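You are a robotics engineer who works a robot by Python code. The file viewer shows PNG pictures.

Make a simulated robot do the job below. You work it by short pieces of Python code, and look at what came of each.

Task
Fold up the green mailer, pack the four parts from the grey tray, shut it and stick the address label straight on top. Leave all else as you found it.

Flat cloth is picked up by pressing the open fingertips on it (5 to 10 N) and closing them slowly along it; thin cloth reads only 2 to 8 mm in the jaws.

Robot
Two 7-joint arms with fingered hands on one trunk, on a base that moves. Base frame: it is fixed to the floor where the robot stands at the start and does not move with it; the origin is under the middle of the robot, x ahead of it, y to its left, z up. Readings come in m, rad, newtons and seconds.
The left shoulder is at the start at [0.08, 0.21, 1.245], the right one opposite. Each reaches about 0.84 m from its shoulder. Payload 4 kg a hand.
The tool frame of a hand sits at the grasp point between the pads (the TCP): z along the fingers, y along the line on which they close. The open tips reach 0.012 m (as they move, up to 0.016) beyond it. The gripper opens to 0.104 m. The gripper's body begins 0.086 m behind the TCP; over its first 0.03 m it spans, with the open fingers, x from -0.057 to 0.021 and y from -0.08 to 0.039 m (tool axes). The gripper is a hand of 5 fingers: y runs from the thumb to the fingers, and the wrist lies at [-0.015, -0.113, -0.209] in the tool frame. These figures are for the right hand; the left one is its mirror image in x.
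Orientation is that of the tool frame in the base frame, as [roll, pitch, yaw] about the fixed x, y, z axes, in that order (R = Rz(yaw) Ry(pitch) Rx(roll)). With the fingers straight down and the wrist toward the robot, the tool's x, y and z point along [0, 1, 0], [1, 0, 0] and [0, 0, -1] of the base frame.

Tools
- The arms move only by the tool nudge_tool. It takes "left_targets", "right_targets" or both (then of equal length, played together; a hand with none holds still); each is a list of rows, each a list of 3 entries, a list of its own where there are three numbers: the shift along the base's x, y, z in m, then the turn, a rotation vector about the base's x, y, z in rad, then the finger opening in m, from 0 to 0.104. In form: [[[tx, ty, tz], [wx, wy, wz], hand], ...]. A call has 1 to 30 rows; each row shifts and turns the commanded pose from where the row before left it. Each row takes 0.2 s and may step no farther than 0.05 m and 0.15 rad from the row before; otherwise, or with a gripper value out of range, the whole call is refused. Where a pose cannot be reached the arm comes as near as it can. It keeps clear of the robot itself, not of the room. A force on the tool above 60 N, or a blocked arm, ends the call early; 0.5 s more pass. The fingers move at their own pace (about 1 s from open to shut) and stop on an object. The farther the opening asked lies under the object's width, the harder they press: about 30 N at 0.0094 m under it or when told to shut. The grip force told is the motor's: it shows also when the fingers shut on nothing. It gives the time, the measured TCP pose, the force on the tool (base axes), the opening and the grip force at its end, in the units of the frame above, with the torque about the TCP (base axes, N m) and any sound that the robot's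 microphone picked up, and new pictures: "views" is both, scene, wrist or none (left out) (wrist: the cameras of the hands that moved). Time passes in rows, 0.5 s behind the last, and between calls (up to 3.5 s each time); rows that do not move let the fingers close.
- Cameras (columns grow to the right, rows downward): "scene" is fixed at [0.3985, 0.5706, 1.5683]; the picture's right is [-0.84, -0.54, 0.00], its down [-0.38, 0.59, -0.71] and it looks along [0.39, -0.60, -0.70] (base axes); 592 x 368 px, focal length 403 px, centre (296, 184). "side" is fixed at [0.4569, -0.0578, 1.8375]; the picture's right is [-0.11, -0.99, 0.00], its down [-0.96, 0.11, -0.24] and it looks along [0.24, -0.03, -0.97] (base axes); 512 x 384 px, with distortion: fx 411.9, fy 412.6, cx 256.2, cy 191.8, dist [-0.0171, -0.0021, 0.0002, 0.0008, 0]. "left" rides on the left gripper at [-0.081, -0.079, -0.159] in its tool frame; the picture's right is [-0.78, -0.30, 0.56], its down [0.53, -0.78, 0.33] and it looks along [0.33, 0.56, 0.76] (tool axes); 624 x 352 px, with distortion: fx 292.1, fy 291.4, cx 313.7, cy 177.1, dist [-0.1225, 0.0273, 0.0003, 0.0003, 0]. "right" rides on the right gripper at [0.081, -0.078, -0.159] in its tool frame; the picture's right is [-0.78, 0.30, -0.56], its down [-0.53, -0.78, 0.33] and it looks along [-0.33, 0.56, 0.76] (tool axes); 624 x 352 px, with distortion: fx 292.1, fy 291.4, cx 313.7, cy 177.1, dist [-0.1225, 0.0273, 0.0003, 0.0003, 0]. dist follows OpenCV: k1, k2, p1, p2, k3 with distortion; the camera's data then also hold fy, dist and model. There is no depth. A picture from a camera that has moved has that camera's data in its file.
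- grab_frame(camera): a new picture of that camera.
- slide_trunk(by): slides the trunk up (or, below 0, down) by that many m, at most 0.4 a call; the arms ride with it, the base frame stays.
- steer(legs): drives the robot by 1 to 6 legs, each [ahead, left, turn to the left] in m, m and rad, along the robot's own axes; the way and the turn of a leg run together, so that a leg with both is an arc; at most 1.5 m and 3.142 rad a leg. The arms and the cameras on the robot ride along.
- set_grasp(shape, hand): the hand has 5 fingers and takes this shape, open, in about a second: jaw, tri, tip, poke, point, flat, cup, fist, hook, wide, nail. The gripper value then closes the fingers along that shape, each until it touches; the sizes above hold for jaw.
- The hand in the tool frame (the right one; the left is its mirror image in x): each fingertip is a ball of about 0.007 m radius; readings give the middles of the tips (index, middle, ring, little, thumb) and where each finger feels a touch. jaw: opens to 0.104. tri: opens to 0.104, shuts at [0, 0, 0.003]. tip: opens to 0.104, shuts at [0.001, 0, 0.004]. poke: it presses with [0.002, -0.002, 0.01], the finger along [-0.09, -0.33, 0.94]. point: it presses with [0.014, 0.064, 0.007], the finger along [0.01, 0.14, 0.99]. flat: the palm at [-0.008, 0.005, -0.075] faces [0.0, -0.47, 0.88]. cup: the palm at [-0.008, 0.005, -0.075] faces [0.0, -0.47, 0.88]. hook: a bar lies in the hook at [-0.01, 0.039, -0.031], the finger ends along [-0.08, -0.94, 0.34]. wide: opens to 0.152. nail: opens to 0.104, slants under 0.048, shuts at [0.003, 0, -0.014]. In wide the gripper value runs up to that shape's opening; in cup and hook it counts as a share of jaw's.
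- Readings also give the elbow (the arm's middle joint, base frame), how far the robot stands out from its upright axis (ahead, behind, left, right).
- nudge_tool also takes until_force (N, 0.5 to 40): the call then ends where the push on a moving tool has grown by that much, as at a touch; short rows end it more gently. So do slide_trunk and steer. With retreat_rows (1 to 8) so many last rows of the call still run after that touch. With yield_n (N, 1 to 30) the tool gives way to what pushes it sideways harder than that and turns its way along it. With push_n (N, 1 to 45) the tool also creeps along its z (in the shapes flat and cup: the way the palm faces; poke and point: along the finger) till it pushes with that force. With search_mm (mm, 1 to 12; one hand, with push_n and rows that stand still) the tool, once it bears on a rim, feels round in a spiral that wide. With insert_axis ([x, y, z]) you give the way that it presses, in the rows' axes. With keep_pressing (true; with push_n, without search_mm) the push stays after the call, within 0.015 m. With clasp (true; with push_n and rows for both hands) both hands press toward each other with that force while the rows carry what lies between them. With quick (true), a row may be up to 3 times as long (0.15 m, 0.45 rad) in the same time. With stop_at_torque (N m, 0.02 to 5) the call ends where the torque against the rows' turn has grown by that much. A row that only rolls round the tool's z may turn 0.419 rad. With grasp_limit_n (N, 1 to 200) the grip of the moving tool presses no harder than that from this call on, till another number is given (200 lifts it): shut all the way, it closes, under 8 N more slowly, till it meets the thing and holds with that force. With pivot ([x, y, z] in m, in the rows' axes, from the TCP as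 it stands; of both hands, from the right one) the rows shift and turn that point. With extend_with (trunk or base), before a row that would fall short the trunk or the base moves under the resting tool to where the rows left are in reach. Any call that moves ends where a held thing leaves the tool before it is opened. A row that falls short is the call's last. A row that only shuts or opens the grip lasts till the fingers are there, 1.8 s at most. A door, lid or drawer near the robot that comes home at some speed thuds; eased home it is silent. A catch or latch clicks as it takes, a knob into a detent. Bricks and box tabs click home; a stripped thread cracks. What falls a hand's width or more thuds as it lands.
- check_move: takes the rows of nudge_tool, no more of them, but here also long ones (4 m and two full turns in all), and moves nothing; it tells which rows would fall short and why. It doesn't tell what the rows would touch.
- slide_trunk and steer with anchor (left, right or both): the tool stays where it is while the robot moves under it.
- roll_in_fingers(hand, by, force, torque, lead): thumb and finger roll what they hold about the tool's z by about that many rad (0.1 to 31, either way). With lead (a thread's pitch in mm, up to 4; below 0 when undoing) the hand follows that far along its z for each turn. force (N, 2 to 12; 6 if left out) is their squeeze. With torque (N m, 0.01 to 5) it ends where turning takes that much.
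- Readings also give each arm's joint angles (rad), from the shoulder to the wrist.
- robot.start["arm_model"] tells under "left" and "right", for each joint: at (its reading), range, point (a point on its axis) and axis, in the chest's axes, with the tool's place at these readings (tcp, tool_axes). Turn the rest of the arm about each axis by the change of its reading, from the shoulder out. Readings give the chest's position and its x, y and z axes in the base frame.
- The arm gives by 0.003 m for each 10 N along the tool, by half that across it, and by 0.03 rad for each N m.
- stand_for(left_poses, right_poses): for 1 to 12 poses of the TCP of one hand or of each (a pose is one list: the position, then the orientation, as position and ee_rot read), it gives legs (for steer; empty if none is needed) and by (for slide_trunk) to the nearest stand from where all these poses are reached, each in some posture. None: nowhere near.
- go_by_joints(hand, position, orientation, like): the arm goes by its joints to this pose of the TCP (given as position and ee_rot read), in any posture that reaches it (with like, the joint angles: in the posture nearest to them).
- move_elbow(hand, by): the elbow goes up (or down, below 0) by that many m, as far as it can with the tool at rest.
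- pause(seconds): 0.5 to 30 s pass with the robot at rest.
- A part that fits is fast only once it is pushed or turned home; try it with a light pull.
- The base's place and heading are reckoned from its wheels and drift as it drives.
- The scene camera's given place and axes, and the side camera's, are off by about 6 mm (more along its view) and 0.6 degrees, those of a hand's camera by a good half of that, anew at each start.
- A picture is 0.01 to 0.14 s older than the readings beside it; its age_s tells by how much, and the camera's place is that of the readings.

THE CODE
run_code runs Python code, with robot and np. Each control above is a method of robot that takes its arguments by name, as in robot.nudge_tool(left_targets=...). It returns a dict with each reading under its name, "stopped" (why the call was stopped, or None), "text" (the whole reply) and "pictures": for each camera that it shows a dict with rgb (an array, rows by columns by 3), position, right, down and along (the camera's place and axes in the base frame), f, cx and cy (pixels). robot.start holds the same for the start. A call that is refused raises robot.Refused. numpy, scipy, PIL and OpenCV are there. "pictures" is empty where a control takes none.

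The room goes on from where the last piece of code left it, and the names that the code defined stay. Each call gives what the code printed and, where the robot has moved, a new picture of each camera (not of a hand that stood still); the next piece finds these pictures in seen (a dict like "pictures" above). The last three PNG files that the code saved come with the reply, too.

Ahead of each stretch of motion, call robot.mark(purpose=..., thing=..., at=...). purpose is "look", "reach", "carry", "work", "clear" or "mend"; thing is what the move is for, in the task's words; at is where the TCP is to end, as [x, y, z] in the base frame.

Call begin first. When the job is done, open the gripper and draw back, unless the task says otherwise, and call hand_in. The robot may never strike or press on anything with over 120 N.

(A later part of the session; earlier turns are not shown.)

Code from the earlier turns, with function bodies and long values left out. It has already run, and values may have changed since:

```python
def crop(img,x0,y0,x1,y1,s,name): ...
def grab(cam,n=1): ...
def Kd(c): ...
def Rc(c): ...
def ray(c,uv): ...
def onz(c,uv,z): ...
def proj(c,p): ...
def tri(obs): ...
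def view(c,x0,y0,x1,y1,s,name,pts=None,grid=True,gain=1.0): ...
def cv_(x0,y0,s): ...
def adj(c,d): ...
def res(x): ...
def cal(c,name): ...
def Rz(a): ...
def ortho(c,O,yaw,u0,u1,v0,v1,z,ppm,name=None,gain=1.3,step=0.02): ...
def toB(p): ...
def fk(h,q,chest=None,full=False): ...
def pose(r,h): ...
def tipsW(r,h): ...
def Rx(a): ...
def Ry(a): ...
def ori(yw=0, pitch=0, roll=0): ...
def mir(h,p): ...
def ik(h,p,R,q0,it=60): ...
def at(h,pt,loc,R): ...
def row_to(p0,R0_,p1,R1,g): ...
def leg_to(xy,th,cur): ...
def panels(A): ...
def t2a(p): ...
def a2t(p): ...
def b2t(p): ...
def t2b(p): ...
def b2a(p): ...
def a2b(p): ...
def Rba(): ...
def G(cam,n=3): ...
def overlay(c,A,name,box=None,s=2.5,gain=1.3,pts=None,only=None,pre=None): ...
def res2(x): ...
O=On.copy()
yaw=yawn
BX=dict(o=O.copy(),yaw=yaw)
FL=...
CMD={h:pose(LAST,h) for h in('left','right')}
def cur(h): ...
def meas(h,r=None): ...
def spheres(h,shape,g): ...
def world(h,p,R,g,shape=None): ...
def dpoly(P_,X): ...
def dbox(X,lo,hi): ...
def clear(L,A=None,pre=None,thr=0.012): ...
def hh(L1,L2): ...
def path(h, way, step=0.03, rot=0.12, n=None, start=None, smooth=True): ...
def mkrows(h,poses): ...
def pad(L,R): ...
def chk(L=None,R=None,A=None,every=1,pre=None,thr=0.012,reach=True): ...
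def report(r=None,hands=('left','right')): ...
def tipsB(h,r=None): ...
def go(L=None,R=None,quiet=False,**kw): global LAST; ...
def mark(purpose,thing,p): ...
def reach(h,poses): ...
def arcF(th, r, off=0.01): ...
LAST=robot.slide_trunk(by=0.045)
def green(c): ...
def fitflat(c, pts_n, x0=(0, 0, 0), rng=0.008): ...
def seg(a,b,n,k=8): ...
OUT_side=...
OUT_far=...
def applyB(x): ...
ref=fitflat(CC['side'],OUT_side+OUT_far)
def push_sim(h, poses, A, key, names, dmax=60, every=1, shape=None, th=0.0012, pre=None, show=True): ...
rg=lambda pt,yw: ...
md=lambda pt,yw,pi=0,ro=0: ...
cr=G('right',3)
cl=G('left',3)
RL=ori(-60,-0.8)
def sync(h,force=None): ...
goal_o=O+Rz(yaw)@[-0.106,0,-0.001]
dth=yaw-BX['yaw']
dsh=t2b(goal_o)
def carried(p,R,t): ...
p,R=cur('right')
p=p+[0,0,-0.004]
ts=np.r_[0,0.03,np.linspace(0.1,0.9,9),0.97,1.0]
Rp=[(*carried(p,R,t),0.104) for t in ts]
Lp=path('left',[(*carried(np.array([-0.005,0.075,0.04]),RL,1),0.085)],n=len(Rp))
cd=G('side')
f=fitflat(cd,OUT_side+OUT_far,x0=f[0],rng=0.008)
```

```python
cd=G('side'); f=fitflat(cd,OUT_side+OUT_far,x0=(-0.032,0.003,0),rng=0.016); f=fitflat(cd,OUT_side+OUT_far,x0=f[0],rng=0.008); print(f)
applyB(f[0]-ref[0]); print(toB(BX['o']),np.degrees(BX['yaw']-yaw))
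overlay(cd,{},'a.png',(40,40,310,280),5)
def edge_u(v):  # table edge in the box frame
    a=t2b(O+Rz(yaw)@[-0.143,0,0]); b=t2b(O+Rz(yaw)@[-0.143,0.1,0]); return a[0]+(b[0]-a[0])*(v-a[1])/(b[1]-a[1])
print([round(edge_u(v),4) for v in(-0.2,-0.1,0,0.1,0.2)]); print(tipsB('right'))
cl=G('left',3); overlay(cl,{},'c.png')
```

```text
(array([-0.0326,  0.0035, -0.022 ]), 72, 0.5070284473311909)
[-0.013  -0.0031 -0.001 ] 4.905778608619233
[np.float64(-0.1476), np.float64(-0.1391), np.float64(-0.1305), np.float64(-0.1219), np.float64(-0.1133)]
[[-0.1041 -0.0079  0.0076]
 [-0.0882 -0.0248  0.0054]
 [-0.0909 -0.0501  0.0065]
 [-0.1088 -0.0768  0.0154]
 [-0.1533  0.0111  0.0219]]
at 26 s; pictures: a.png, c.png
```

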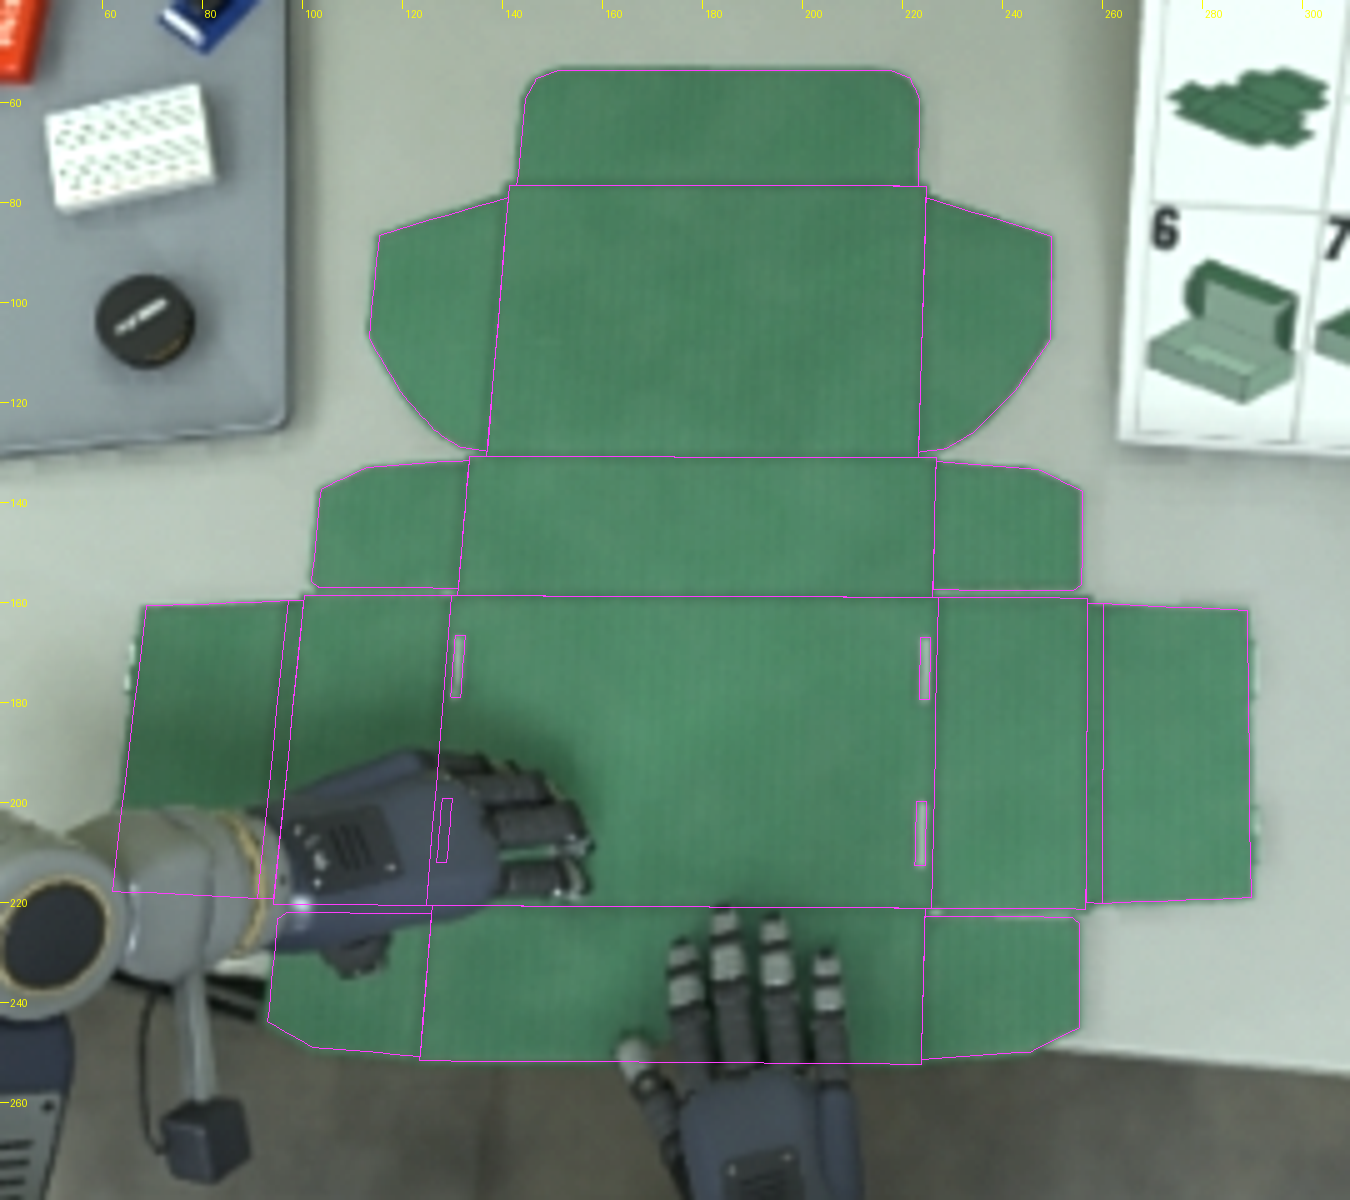

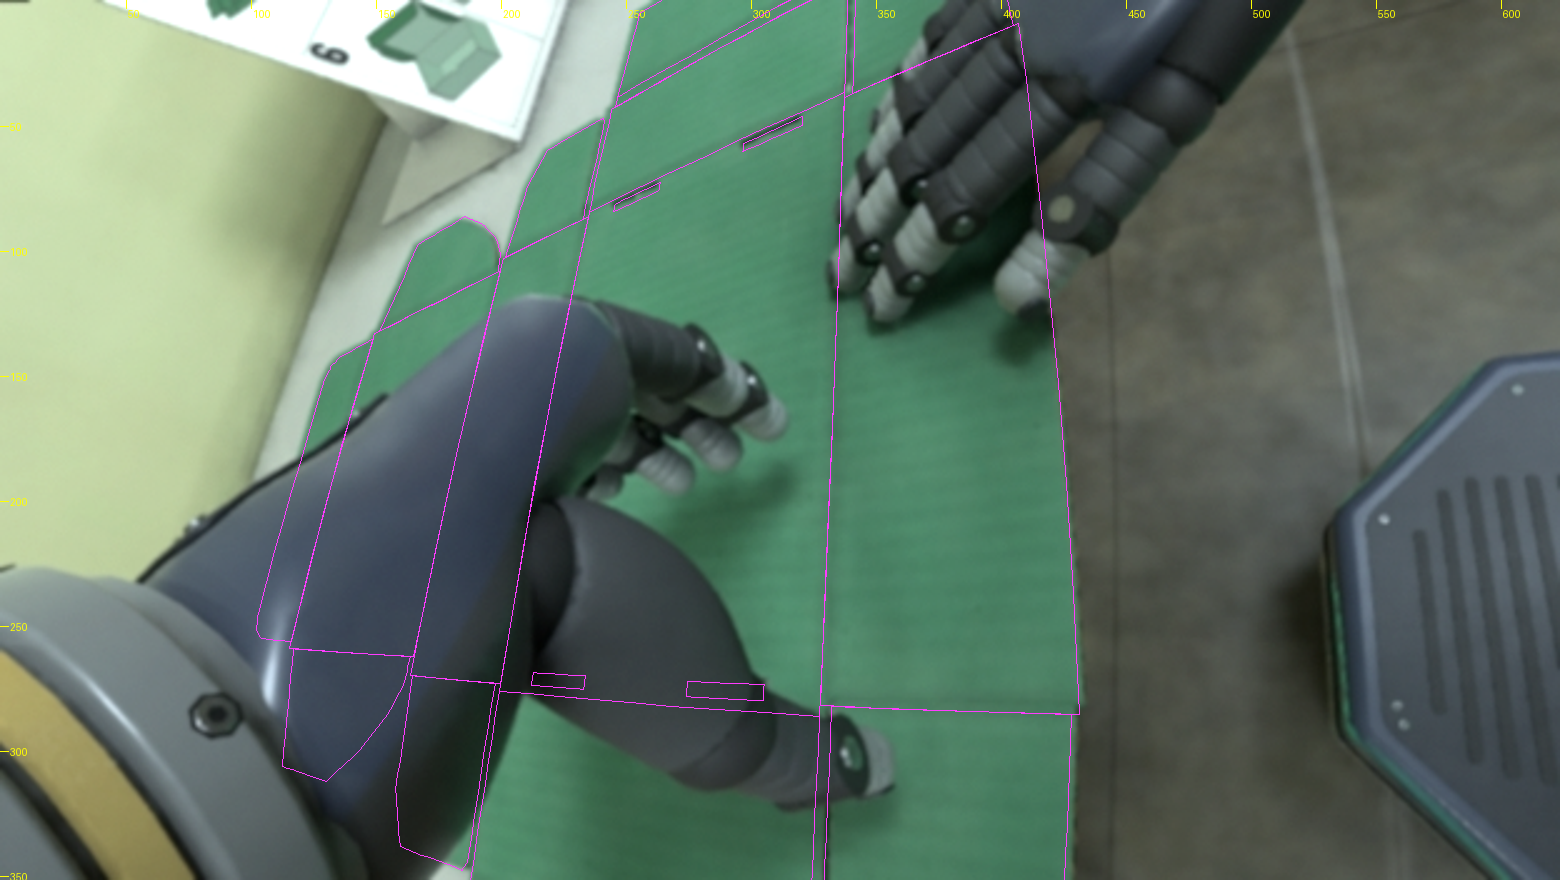

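```python
sync('left'); sync('right')
RL=ori(-55,-0.9)
p,R=cur('left')
Lp=path('left',[([0.01,0.05,0.035],RL,0.085),([0.015,0.04,0.016],RL,0.085)],step=0.02)
vF=-0.028; uF=edge_u(vF)-0.0115
Rp=path('right',[md([-0.105,-0.025,0.024],12,10),md([-0.172,vF,0.02],6,14),md([-0.182,vF,-0.02],4,16),md([-0.165,vF,-0.026],4,16),md([uF,vF,-0.022],4,16)],step=0.016)
Lp=path('left',[([0.01,0.05,0.035],RL,0.085),([0.015,0.04,0.016],RL,0.085)],n=len(Rp))
chk(Lp,Rp,dict(F=3))
P1=path('right',[md([uF,vF,0.005],4,16)],step=0.009,start=Rp[-1],smooth=False)
P2=path('right',[md(arcF(t,r_,0.009)+[0,vF,0],yw,pi) for t,r_,yw,pi in((17,0.060,4,16),(28,0.054,4,15),(42,0.051,5,13),(56,0.050,6,10),(70,0.050,8,7),(85,0.050,10,4),(100,0.050,12,2),(112,0.050,14,0),(124,0.050,15,0))],step=0.011,start=P1[-1])
push_sim('right',P1+P2,{},'F',['F','eFr']); print(reach('right',Rp+P1+P2)); print(clear(world('left',*Lp[-1]),dict(F=124)),hh(world('left',*Lp[-1]),world('right',*P2[-1])))
```

```text
0 L {} R {'table': 'middle 7', 'F': 'index 4'} index-index 55
1 L {} R {'F': 'index 11'} index-middle 65
2 L {} R {} index-middle 81
3 L {} R {'F': 'index 11'} index-middle 102
4 L {} R {'F': 'middle 10'} index-middle 125
5 L {} R {'F': 'middle 11'} index-middle 148
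6 L {} R {} index-middle 166
7 L {} R {} thumb-index 177
8 L {} R {} thumb-middle 185
9 L {} R {} thumb-middle 184
10 L {} R {} thumb-middle 174
11 L {'table': 'index 6', 'base': 'index 4'} R {'table': 'middle 4'} thumb-middle 159
['every row is in reach']
0 F 0.0 {'index': 6, 'middle': 1, 'ring': 1} {'table': 'middle 4'}
1 F 6.0 {'index': 5, 'middle': 0, 'ring': 0} {'table': 'middle 4'}
2 F 12.0 {'index': 5, 'middle': 0, 'ring': 0} {}
3 F 19.0 {'index': 5, 'middle': 0, 'ring': 0, 'little': 9} {}
4 F 28.0 {'index': 7, 'middle': 0, 'ring': 1, 'little': 8} {}
5 F 38.0 {'index': 9, 'middle': 0, 'ring': 2, 'little': 10} {}
6 F 48.0 {'index': 11, 'middle': 0, 'ring': 3} {}
7 F 57.0 {'middle': 0, 'ring': 4} {}
8 F 67.0 {'middle': 0, 'ring': 4} {}
9 F 77.0 {'middle': 0, 'ring': 4} {}
10 F 88.0 {'middle': 0, 'ring': 5} {}
11 F 99.0 {'middle': 0, 'ring': 5} {}
12 F 110.0 {'middle': 0, 'ring': 5} {}
13 F 121.0 {'middle': 0, 'ring': 5} {}
['every row is in reach']
{'table': 'index 6', 'base': 'index 4', 'F': 'thumb 9'} index-middle 79
at 26 s; pictures: scene, side
```

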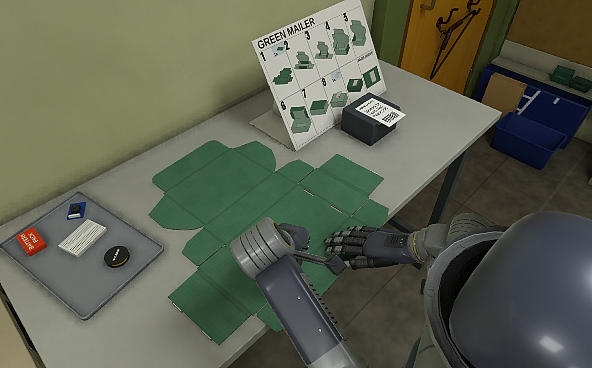

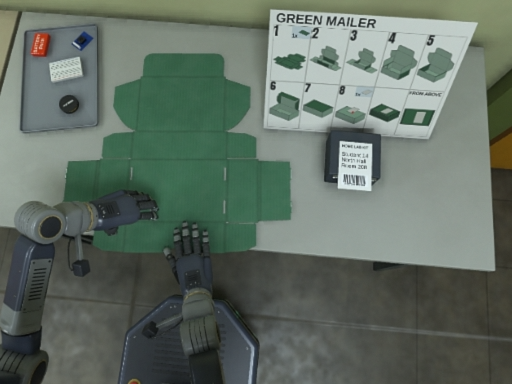

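```python
mark('reach','green mailer',Rp[-1][0])
go(Lp,Rp)
p,R=cur('left'); mark('work','green mailer',p)
go(L=[(p,R,0.085)]*6,push_n=12,keep_pressing=True)
print(tipsB('right'))
mark('work','green mailer',P2[-1][0])
go(R=P1+P2[:2]+[P2[1]]*2)
cs=G('scene',2); overlay(cs,dict(F=28),'a.png',(200,150,440,350),5,only=['F','eFr','eFl','base'])
cl=G('left',2); overlay(cl,dict(F=28),'b.png')
```

```text
t 29.2 stopped None {'left_touch': [[-0.0107, 0.0534, 0.0113], [0.0059, 0.0504, 0.0127], None, None, None], 'right_touch': [None, [-0.0143, 0.1102, -0.0139], None, None, None]}
  left p [12.5 39.5 19.7] err [-2.5 -0.5  3.7] 0.4deg F [-1.8  0.8  5.8] gap 0.0845 grip 0.0 elbow z 0.16
  right p [-249.9  -24.   -66.9] err [-8.2  0.8  2.1] 1.0deg F [-15.5   1.3   7.9] gap 0.0963 grip 0.1 elbow z 0.26
t 31.1 stopped None {'left_mean force': [-1.48, 0.01, 10.48], 'left_touch': [[-0.0098, 0.0543, 0.0099], [0.0066, 0.0524, 0.0123], None, None, [-0.0034, -0.0572, 0.0102]], 'right_mean force': [-16.12, 2.4, 4.86], 'right_touch': [None, [-0.0145, 0.1131, -0.0163], None, None, None]}
  left p [13.7 39.6 18.3] err [-0.2 -0.   3.1] 0.0deg F [-0.7 -0.7 12.9] gap 0.0844 grip 0.0 elbow z 0.16
  right p [-252.3  -24.4  -68.2] err [-10.7   0.4   0.8] 0.5deg F [-18.1   0.3   4.1] gap 0.0963 grip 0.1 elbow z 0.26
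[[-0.1687 -0.0053 -0.018 ]
 [-0.1559 -0.0281 -0.0223]
 [-0.1624 -0.0514 -0.0181]
 [-0.1856 -0.0746 -0.012 ]
 [-0.2144  0.0198 -0.0076]]
t 32.8 stopped None {'left_mean force': [1.73, -0.33, 10.9], 'left_touch': [None, [0.009, 0.0508, 0.0123], None, None, [-0.0044, -0.0582, 0.0104]], 'right_mean force': [0.16, 0.21, 0.03]}
  left p [17.6 40.2 13.1] err [ 3.6  0.6 -2.1] 0.6deg F [ 1.7 -0.6 11.5] gap 0.0844 grip 0.0 elbow z 0.16
  right p [-230.5  -25.6  -27.3] err [-2.5 -0.2 -0.7] 1.9deg F [ 0.1 -0.8 -1.4] gap 0.0963 grip 0.0 elbow z 0.25
at 33 s; pictures: scene, right, left, side, a.png, b.png
```

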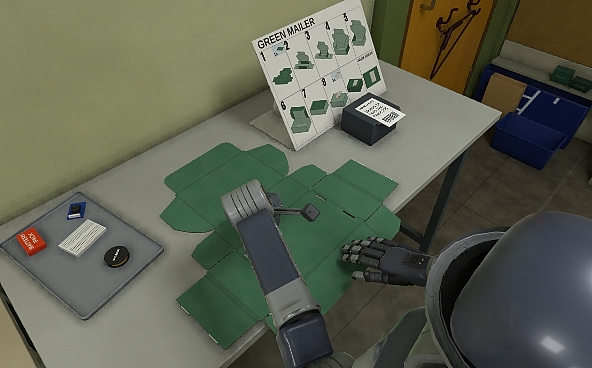

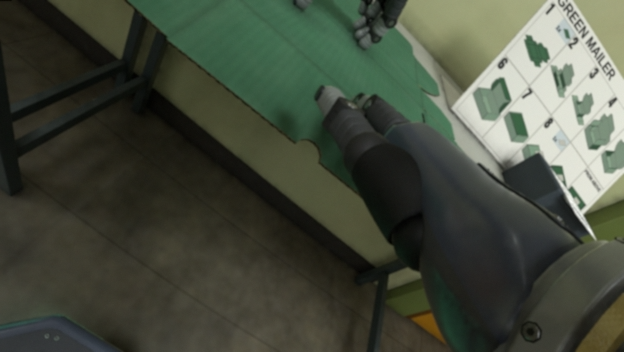

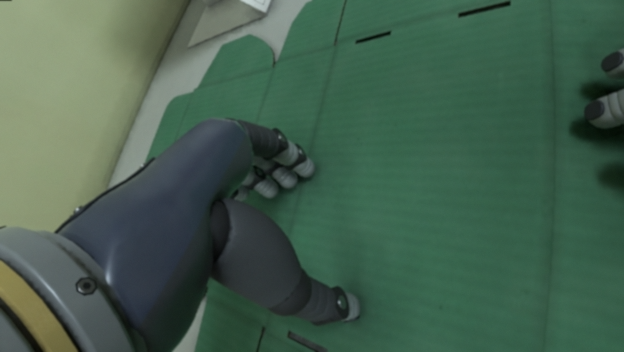

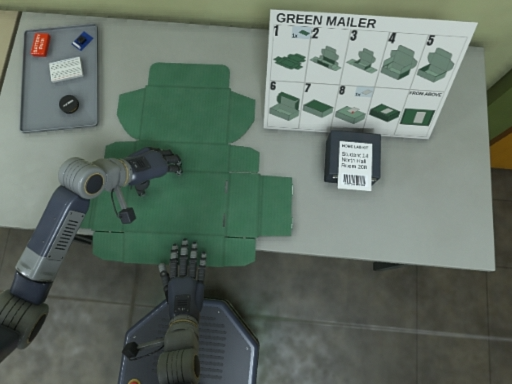

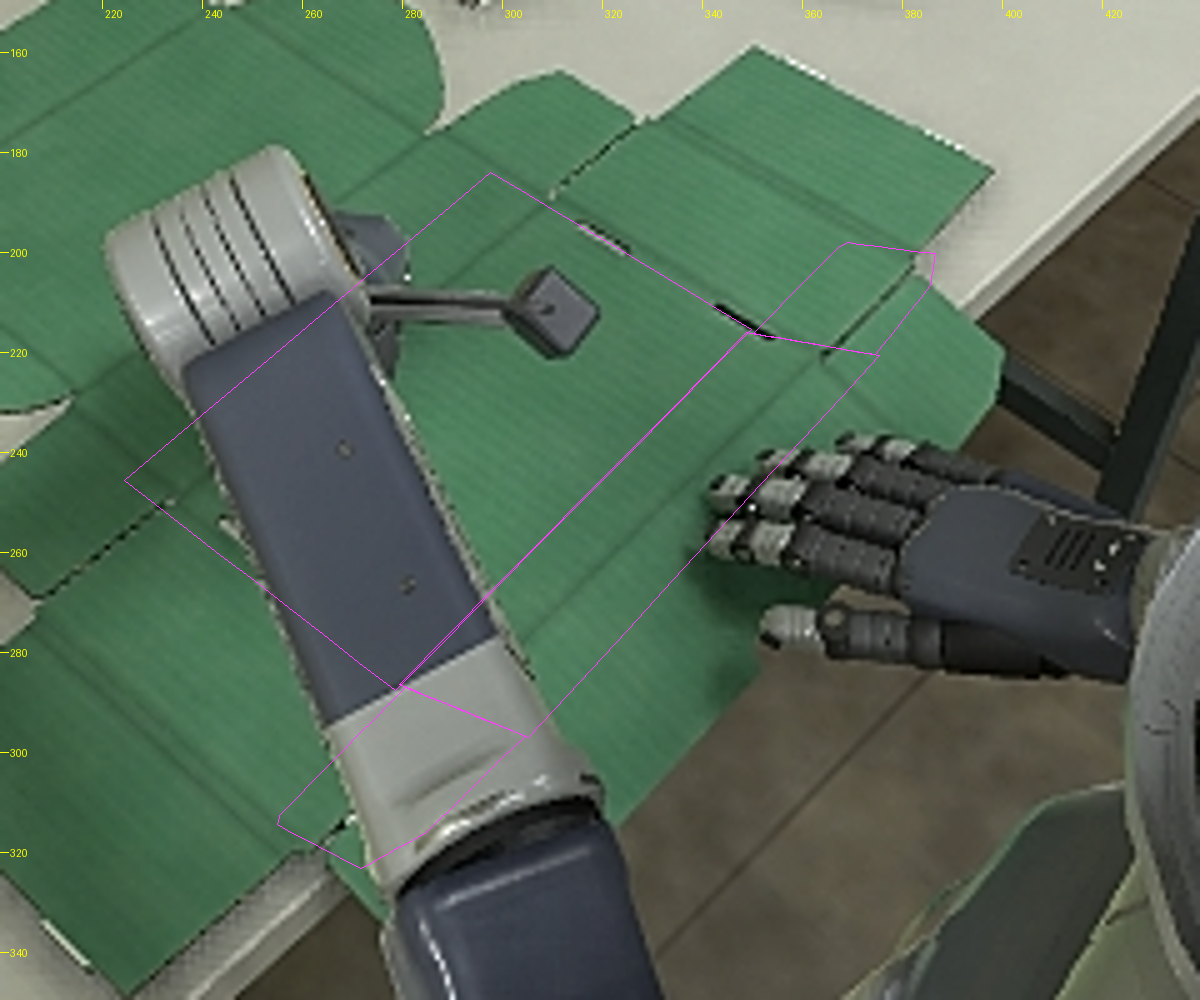

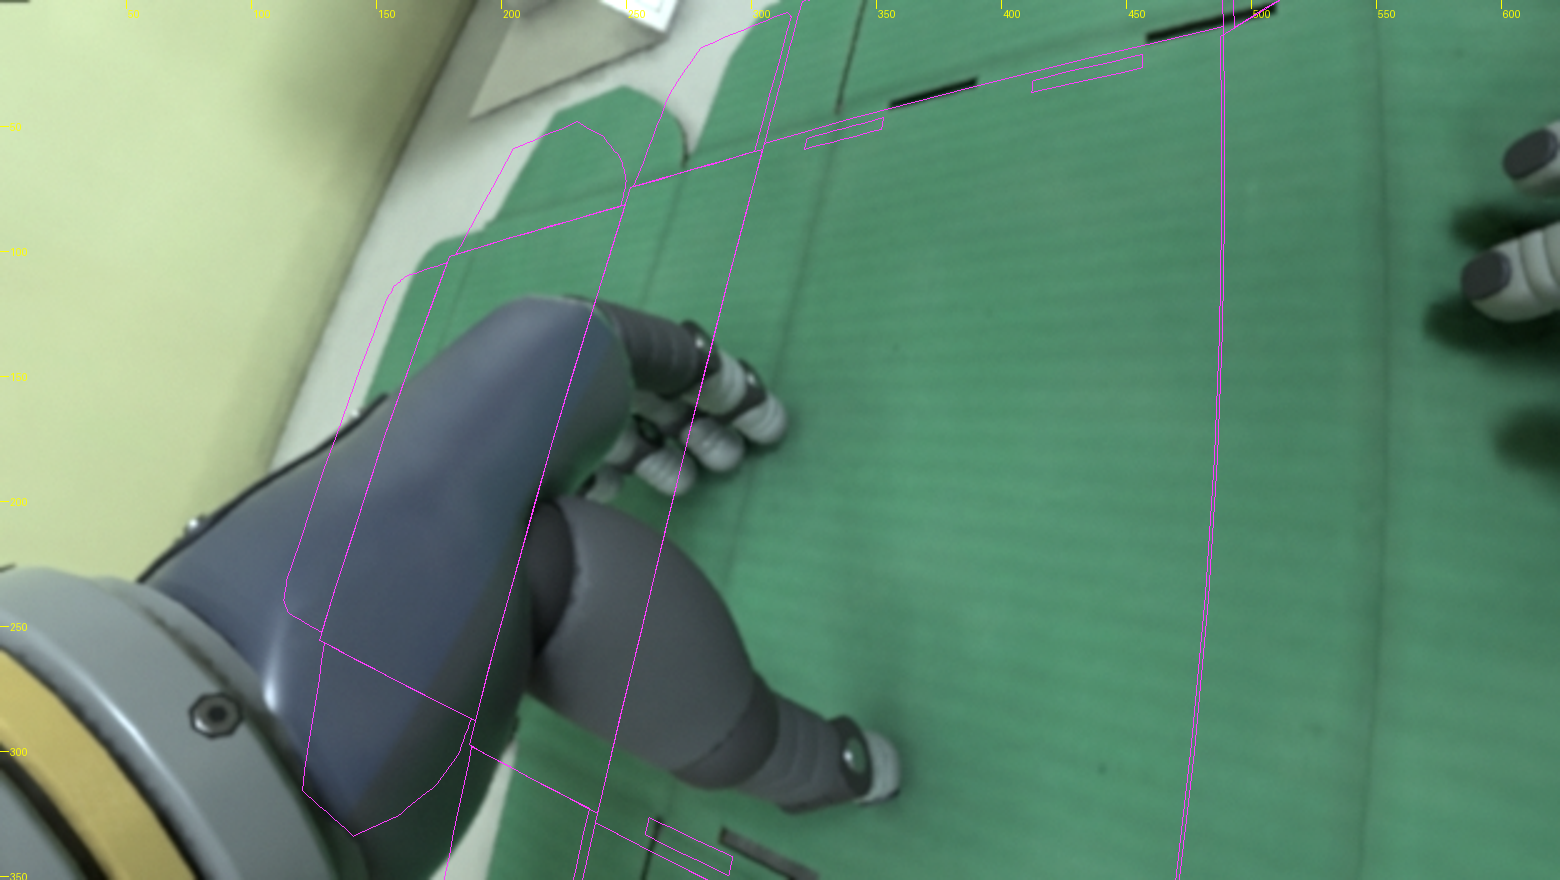

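```python
cd=G('side'); f=fitflat(cd,OUT_far,x0=(-0.028,-0.003,-0.02),rng=0.016); f=fitflat(cd,OUT_far+OUT_side,x0=f[0],rng=0.008); print(f)
applyB(f[0]-ref[0]); print(toB(BX['o']),np.degrees(BX['yaw']-yaw))
print([round(edge_u(v),4) for v in(-0.2,-0.1,0,0.1,0.2)]); print(tipsB('right'),tipsB('left'))
overlay(cd,{},'a.png',(40,50,310,290),5)
cs=G('scene',3); overlay(cs,{},'b.png',(160,130,440,368),5)
cr=G('right',3); overlay(cr,{},'c.png',(80,0,560,300),3,1.5)
```

```text
(array([-0.03  , -0.0023, -0.0368]), 60, 0.5012531739262289)
[-0.0423 -0.0087 -0.001 ] 2.7556911572173455
[np.float64(-0.1104), np.float64(-0.1056), np.float64(-0.1008), np.float64(-0.096), np.float64(-0.0912)]
[[-0.1141 -0.0078  0.0177]
 [-0.1007 -0.0299  0.0146]
 [-0.1061 -0.0536  0.0172]
 [-0.128  -0.0777  0.0247]
 [-0.1598  0.0157  0.0309]] [[0.0705 0.0022 0.0078]
 [0.0847 0.0117 0.0087]
 [0.0987 0.0232 0.0133]
 [0.1108 0.031  0.0282]
 [0.0141 0.0864 0.0103]]
at 33 s; pictures: a.png, b.png, c.png
```

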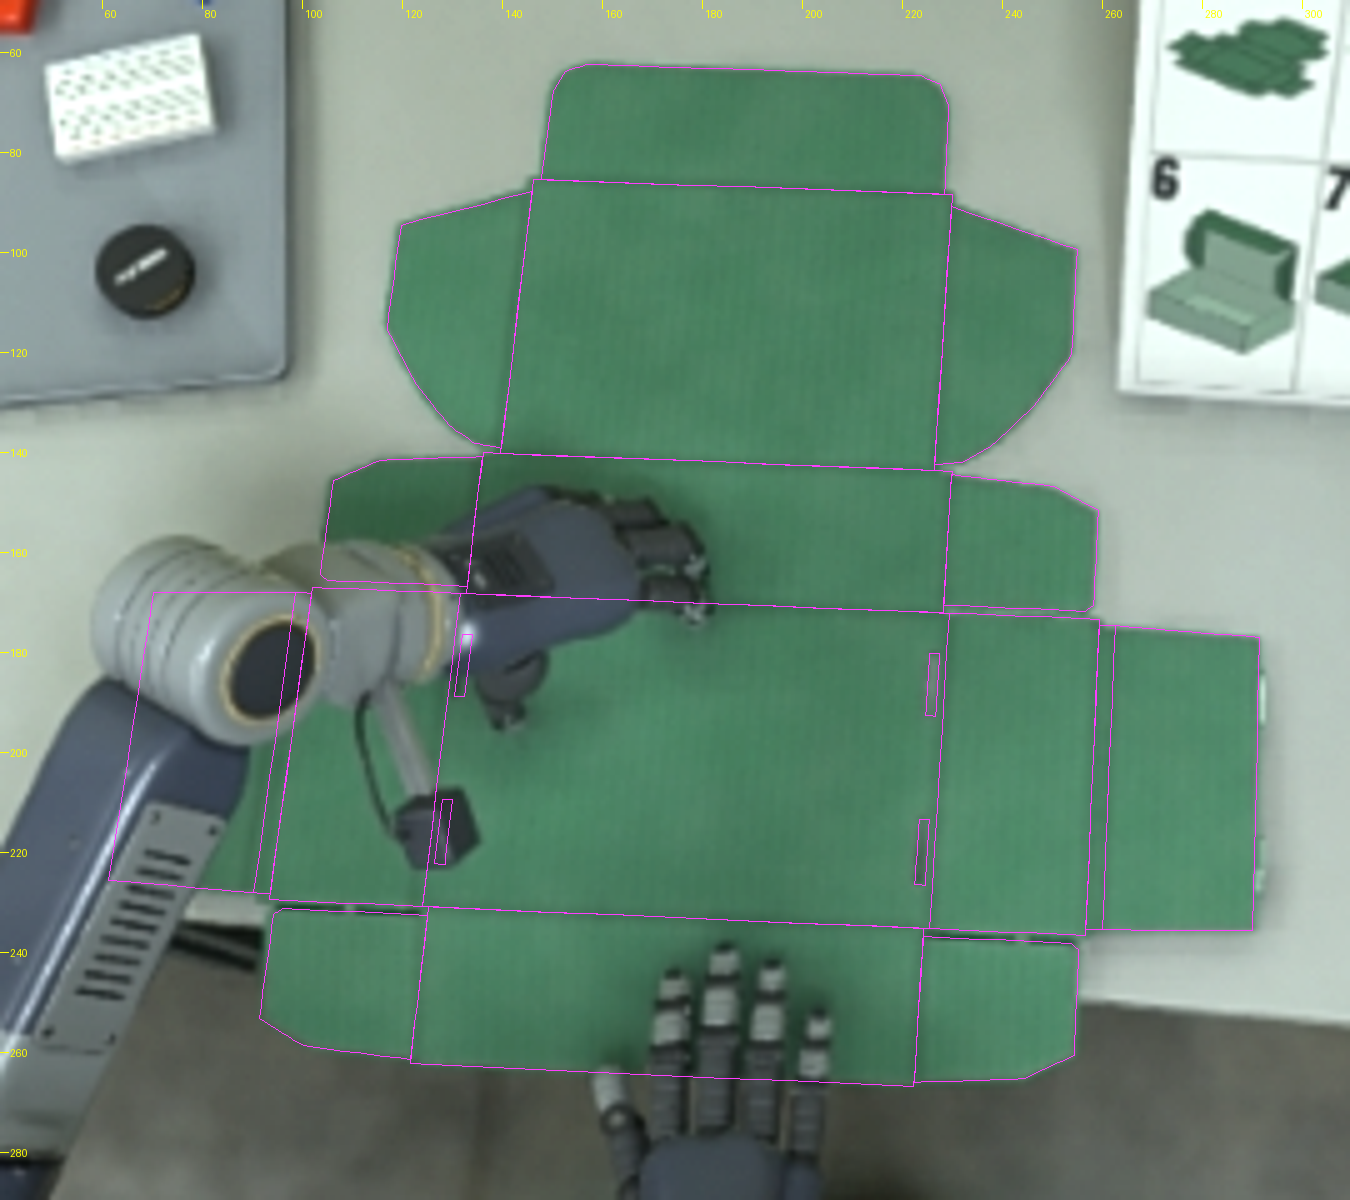

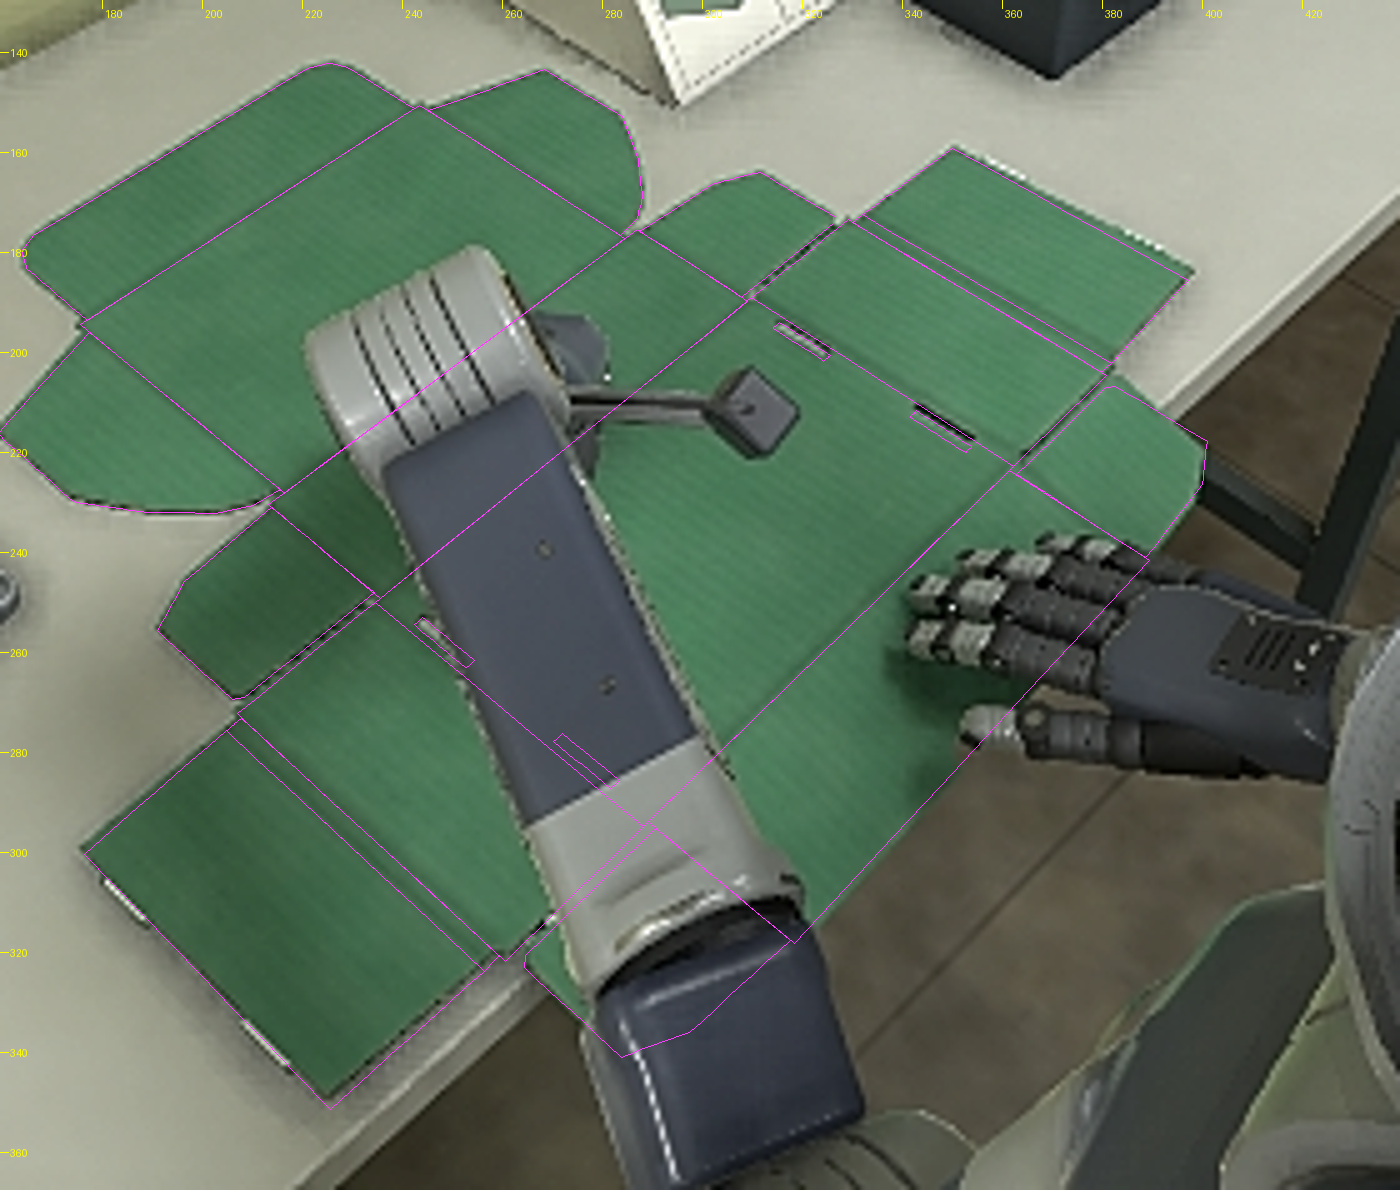

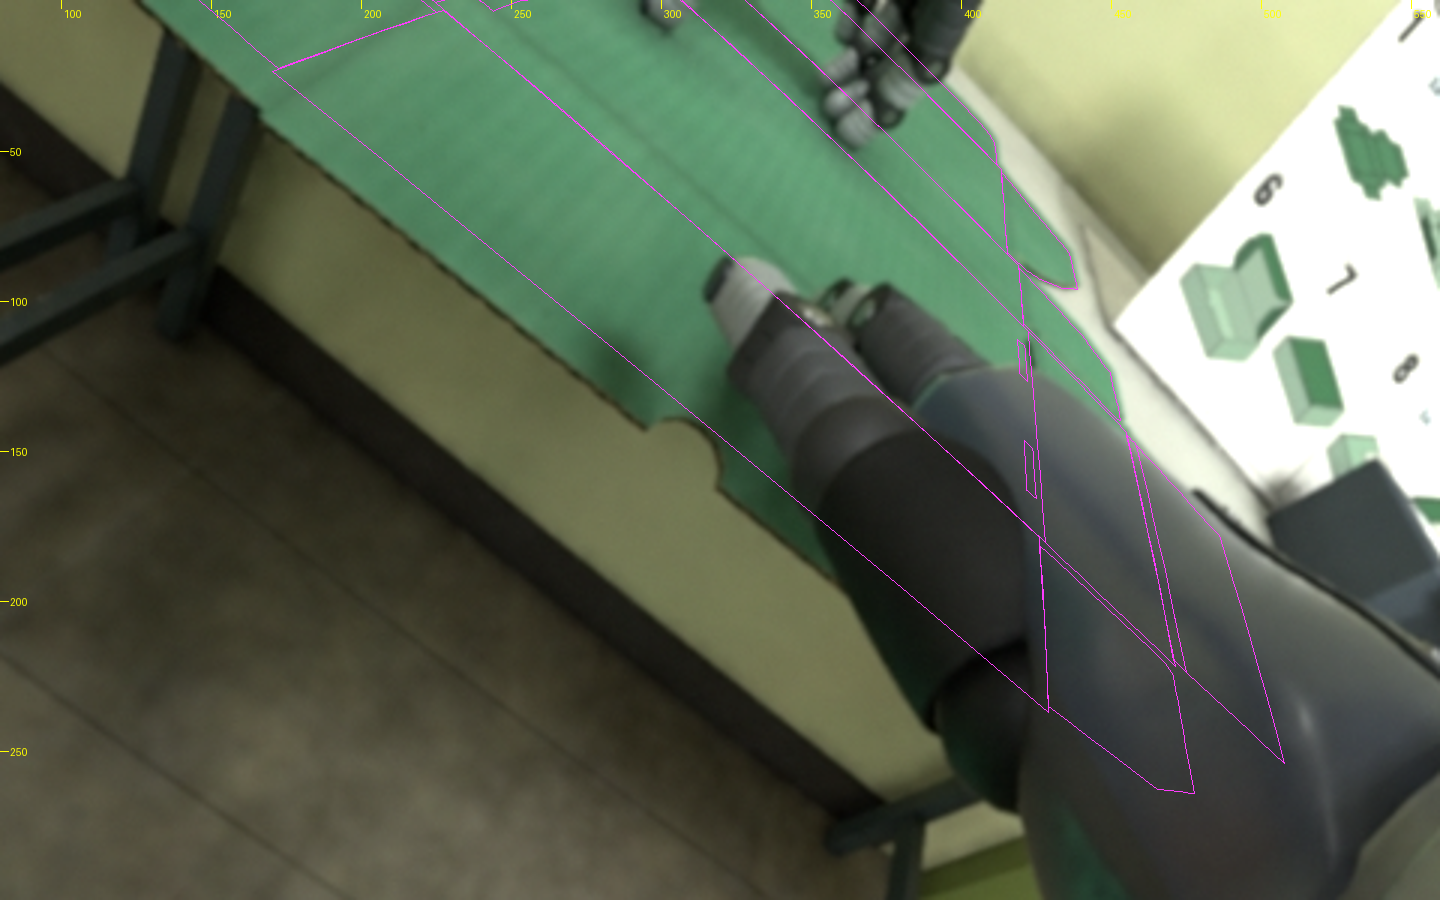

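```python
def md(pt,yw,pi=0,ro=0,h='right',f='middle'):
    R=ori(yw,pi,ro); return (at(h,pt,FL[f],R),R)
sync('right'); print(np.array(LAST['right_fingertips']))
vF=-0.035
Rp=path('right',[md([-0.165,vF,0.014],6,16),md([-0.180,vF,0.0],6,16),md([-0.180,vF,-0.022],6,16),md([-0.165,vF,-0.033],6,16),md([-0.128,vF,-0.028],6,16)],step=0.018)
chk(None,Rp,dict(F=-5))
```

```text
[[ 0.0126  0.0955 -0.0245]
 [-0.0109  0.1054 -0.0192]
 [-0.0338  0.0981 -0.0237]
 [-0.0552  0.0759 -0.0365]
 [ 0.0412  0.0566 -0.0466]]
0 L {'table': 'index 6', 'base': 'index 4', 'B': 'middle 4'} R {'F': 'middle 10'} thumb-middle 158
1 L {'table': 'index 6', 'base': 'index 4', 'B': 'middle 4'} R {} cam-index 171
2 L {'table': 'index 6', 'base': 'index 4', 'B': 'middle 4'} R {} cam-index 180
3 L {'table': 'index 6', 'base': 'index 4', 'B': 'middle 4'} R {} cam-middle 192
4 L {'table': 'index 6', 'base': 'index 4', 'B': 'middle 4'} R {} cam-middle 206
5 L {'table': 'index 6', 'base': 'index 4', 'B': 'middle 4'} R {} thumb-middle 209
6 L {'table': 'index 6', 'base': 'index 4', 'B': 'middle 4'} R {} thumb-middle 201
7 L {'table': 'index 6', 'base': 'index 4', 'B': 'middle 4'} R {} thumb-middle 187
8 L {'table': 'index 6', 'base': 'index 4', 'B': 'middle 4'} R {'F': 'middle 6'} thumb-middle 173
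['every row is in reach']
at 33 s; pictures: scene, side
```

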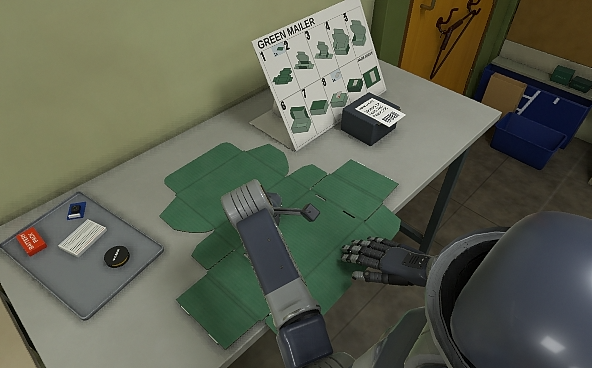

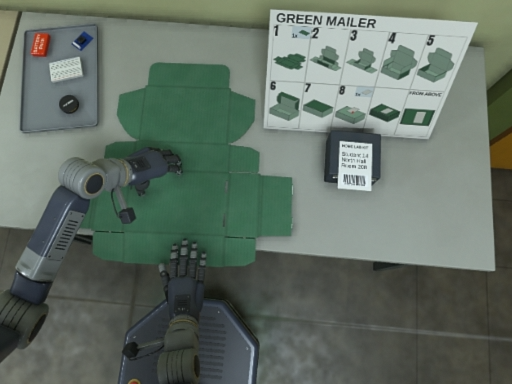

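```python
mark('mend','green mailer',Rp[-1][0])
go(R=Rp); print(tipsB('right'))
```

```text
t 36.2 stopped None {'left_touch': [None, [0.0086, 0.0507, 0.0119], None, None, [-0.0041, -0.0562, 0.0095]], 'right_touch': [None, [-0.0114, 0.09, -0.0436], [-0.0331, 0.0876, -0.0445], None, None]}
  left p [45.7 45.2 13.2] err [ 3.7  0.8 -2. ] 0.6deg F [ 1.2  0.6 11.2] gap 0.0831 grip 0.1 elbow z 0.16
  right p [-227.2  -33.5  -75.3] err [-1.9  1.7 -0.3] 0.5deg F [-3.  -0.6 -3.3] gap 0.0963 grip 0.0 elbow z 0.22
[[-0.144  -0.0113 -0.0257]
 [-0.1311 -0.0332 -0.0297]
 [-0.138  -0.0568 -0.0272]
 [-0.1584 -0.0812 -0.0194]
 [-0.1904  0.0122 -0.0151]]
at 37 s; pictures: scene, right, side
```

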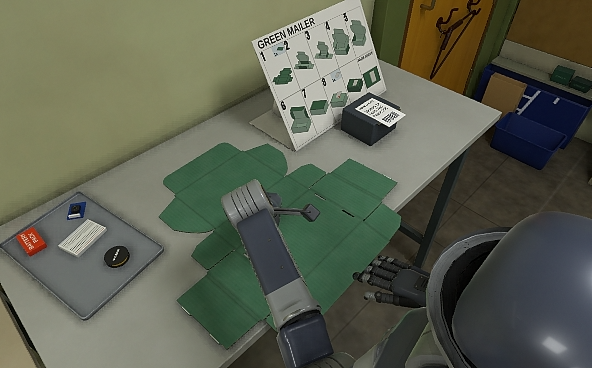

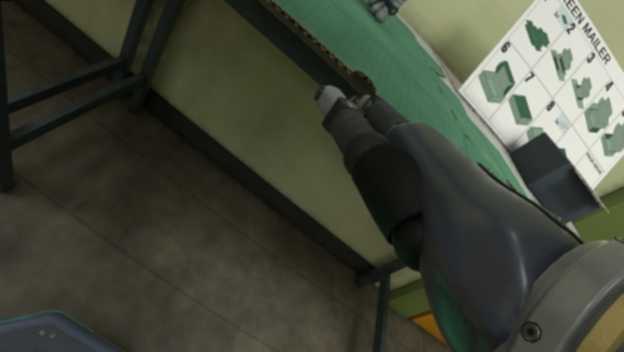

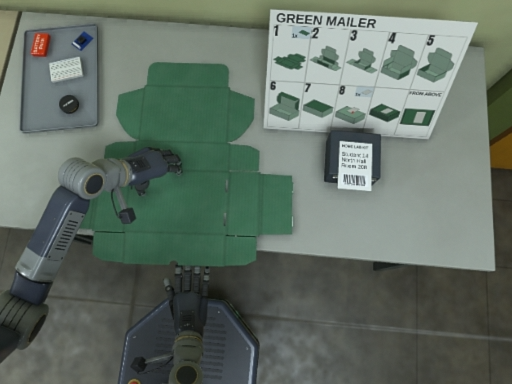

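```python
FL=dict(index=[0.0120,0.0950,-0.023],middle=[-0.0107,0.1055,-0.019],ring=[-0.033,0.0975,-0.0237],little=[-0.0552,0.0759,-0.0365],thumb=[0.047,0.054,-0.046])
_sph=spheres
def spheres(h,shape,g):
    L=_sph(h,shape,g)
    if shape=='flat':
        d=np.array([0,.88,.47]); n=np.array([0,.47,-.88]); E=[]
        for t,k in enumerate(['index','middle','ring','little']):
            f=np.array(FL[k]); s=0.8 if t==3 else 1
            for b,o,r_ in((-0.005,0.002,0.003),(0.012,0.003,0.008),(0.024,0.005,0.009),(0.036,0.005,0.009),(0.05,0.006,0.010)): E.append((*(f-b*s*d+o*n),r_,t))
        E=np.array(E); E[:,:3]=mir(h,E[:,:3]); L=np.r_[L,E]
    return L
cd=G('side'); f=fitflat(cd,OUT_far+OUT_side,rng=0.010); print(f); applyB(f[0]-ref[0]); print(toB(BX['o']),np.degrees(BX['yaw']-yaw)); print(tipsB('right'))
t0=tipsB('right')[1]
P2=path('right',[md(t0+[-0.003,0,0.012],5,17),md([t0[0]-0.002,vF,0.008],5,17)]+[md(arcF(t,r_,0.009)+[0,vF,0],yw,pi) for t,r_,yw,pi in((36,0.055,5,16),(50,0.053,6,13),(65,0.052,8,9),(80,0.051,10,5),(95,0.050,12,2),(110,0.050,14,0),(124,0.050,15,0))],step=0.011)
push_sim('right',P2,dict(F=-10),'F',['F','eFr']); print(reach('right',P2)); print(clear(world('left',*cur('left'),0.085),dict(F=124)),hh(world('left',*cur('left'),0.085),world('right',*P2[-1])))
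```

```text
(array([ 0.0011, -0.0001,  0.0117]), 60, 0.5745455426603434)
[-0.0409 -0.0096 -0.001 ] 3.3837082026376635
[[-0.1455 -0.0089 -0.0257]
 [-0.1329 -0.0309 -0.0297]
 [-0.1401 -0.0544 -0.0272]
 [-0.1607 -0.0786 -0.0194]
 [-0.1917  0.0152 -0.0151]]
0 F 2.0 {'index': 5, 'middle': 0, 'ring': 2, 'little': 7} {}
1 F 9.0 {'index': 5, 'middle': 0, 'ring': 2, 'little': 7} {}
2 F 16.0 {'index': 4, 'middle': 0, 'ring': 0, 'little': 7} {}
3 F 24.0 {'index': 5, 'middle': 0, 'ring': 1, 'little': 9} {}
4 F 32.0 {'index': 6, 'middle': 0, 'ring': 1, 'little': 10} {}
5 F 41.0 {'index': 7, 'middle': 0, 'ring': 2} {}
6 F 50.0 {'index': 8, 'middle': 0, 'ring': 2} {}
7 F 60.0 {'index': 11, 'middle': 0, 'ring': 3} {}
8 F 69.0 {'middle': 0, 'ring': 3} {}
9 F 79.0 {'middle': 0, 'ring': 3} {}
10 F 89.0 {'middle': 0, 'ring': 3} {}
11 F 100.0 {'middle': 0, 'ring': 3} {}
12 F 112.0 {'middle': 0, 'ring': 4} {}
13 F 122.0 {'middle': 0, 'ring': 4} {}
['every row is in reach']
{'table': 'index 6', 'base': 'index 4', 'B': 'middle 4'} cam-thumb 101
at 37 s; pictures: scene, side
```

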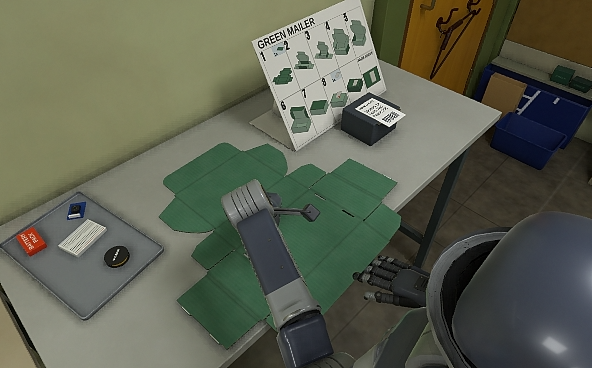

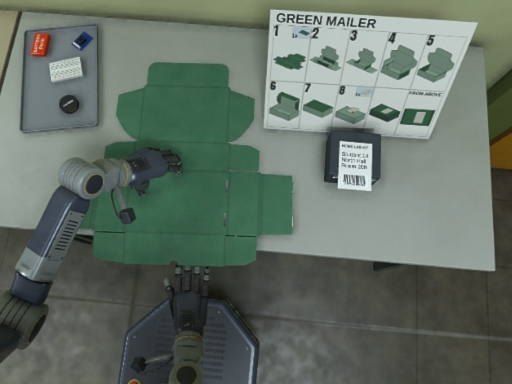

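```python
mark('work','green mailer',P2[-1][0])
go(R=P2[:9]+[P2[8]]*2)
cs=G('scene',2); overlay(cs,dict(F=69),'a.png',(200,150,440,350),5,only=['F','eFr','eFl','base'])
cl=G('left',2); overlay(cl,dict(F=69),'b.png')
```

```text
t 39.2 stopped None {'left_mean force': [2.88, -2.0, 12.83], 'left_touch': [[-0.0087, 0.0532, 0.0108], [0.0072, 0.0489, 0.013], None, None, [-0.0012, -0.0543, 0.0112]], 'right_mean force': [-4.14, -1.22, -3.77], 'right_touch': [None, [-0.0161, 0.1121, -0.0175], [-0.0307, 0.1058, -0.0249], None, None]}
  left p [45.2 43.1 14.3] err [ 4.1 -1.7 -0.9] 1.1deg F [ 3.7 -1.9 12.4] gap 0.0861 grip 3.9 elbow z 0.16
  right p [-209.2  -39.9    9.3] err [-2.1 -0.  -1.5] 0.4deg F [-4.9 -1.7 -4.3] gap 0.0 grip 0.1 elbow z 0.21
at 39 s; pictures: scene, right, side, a.png, b.png
```

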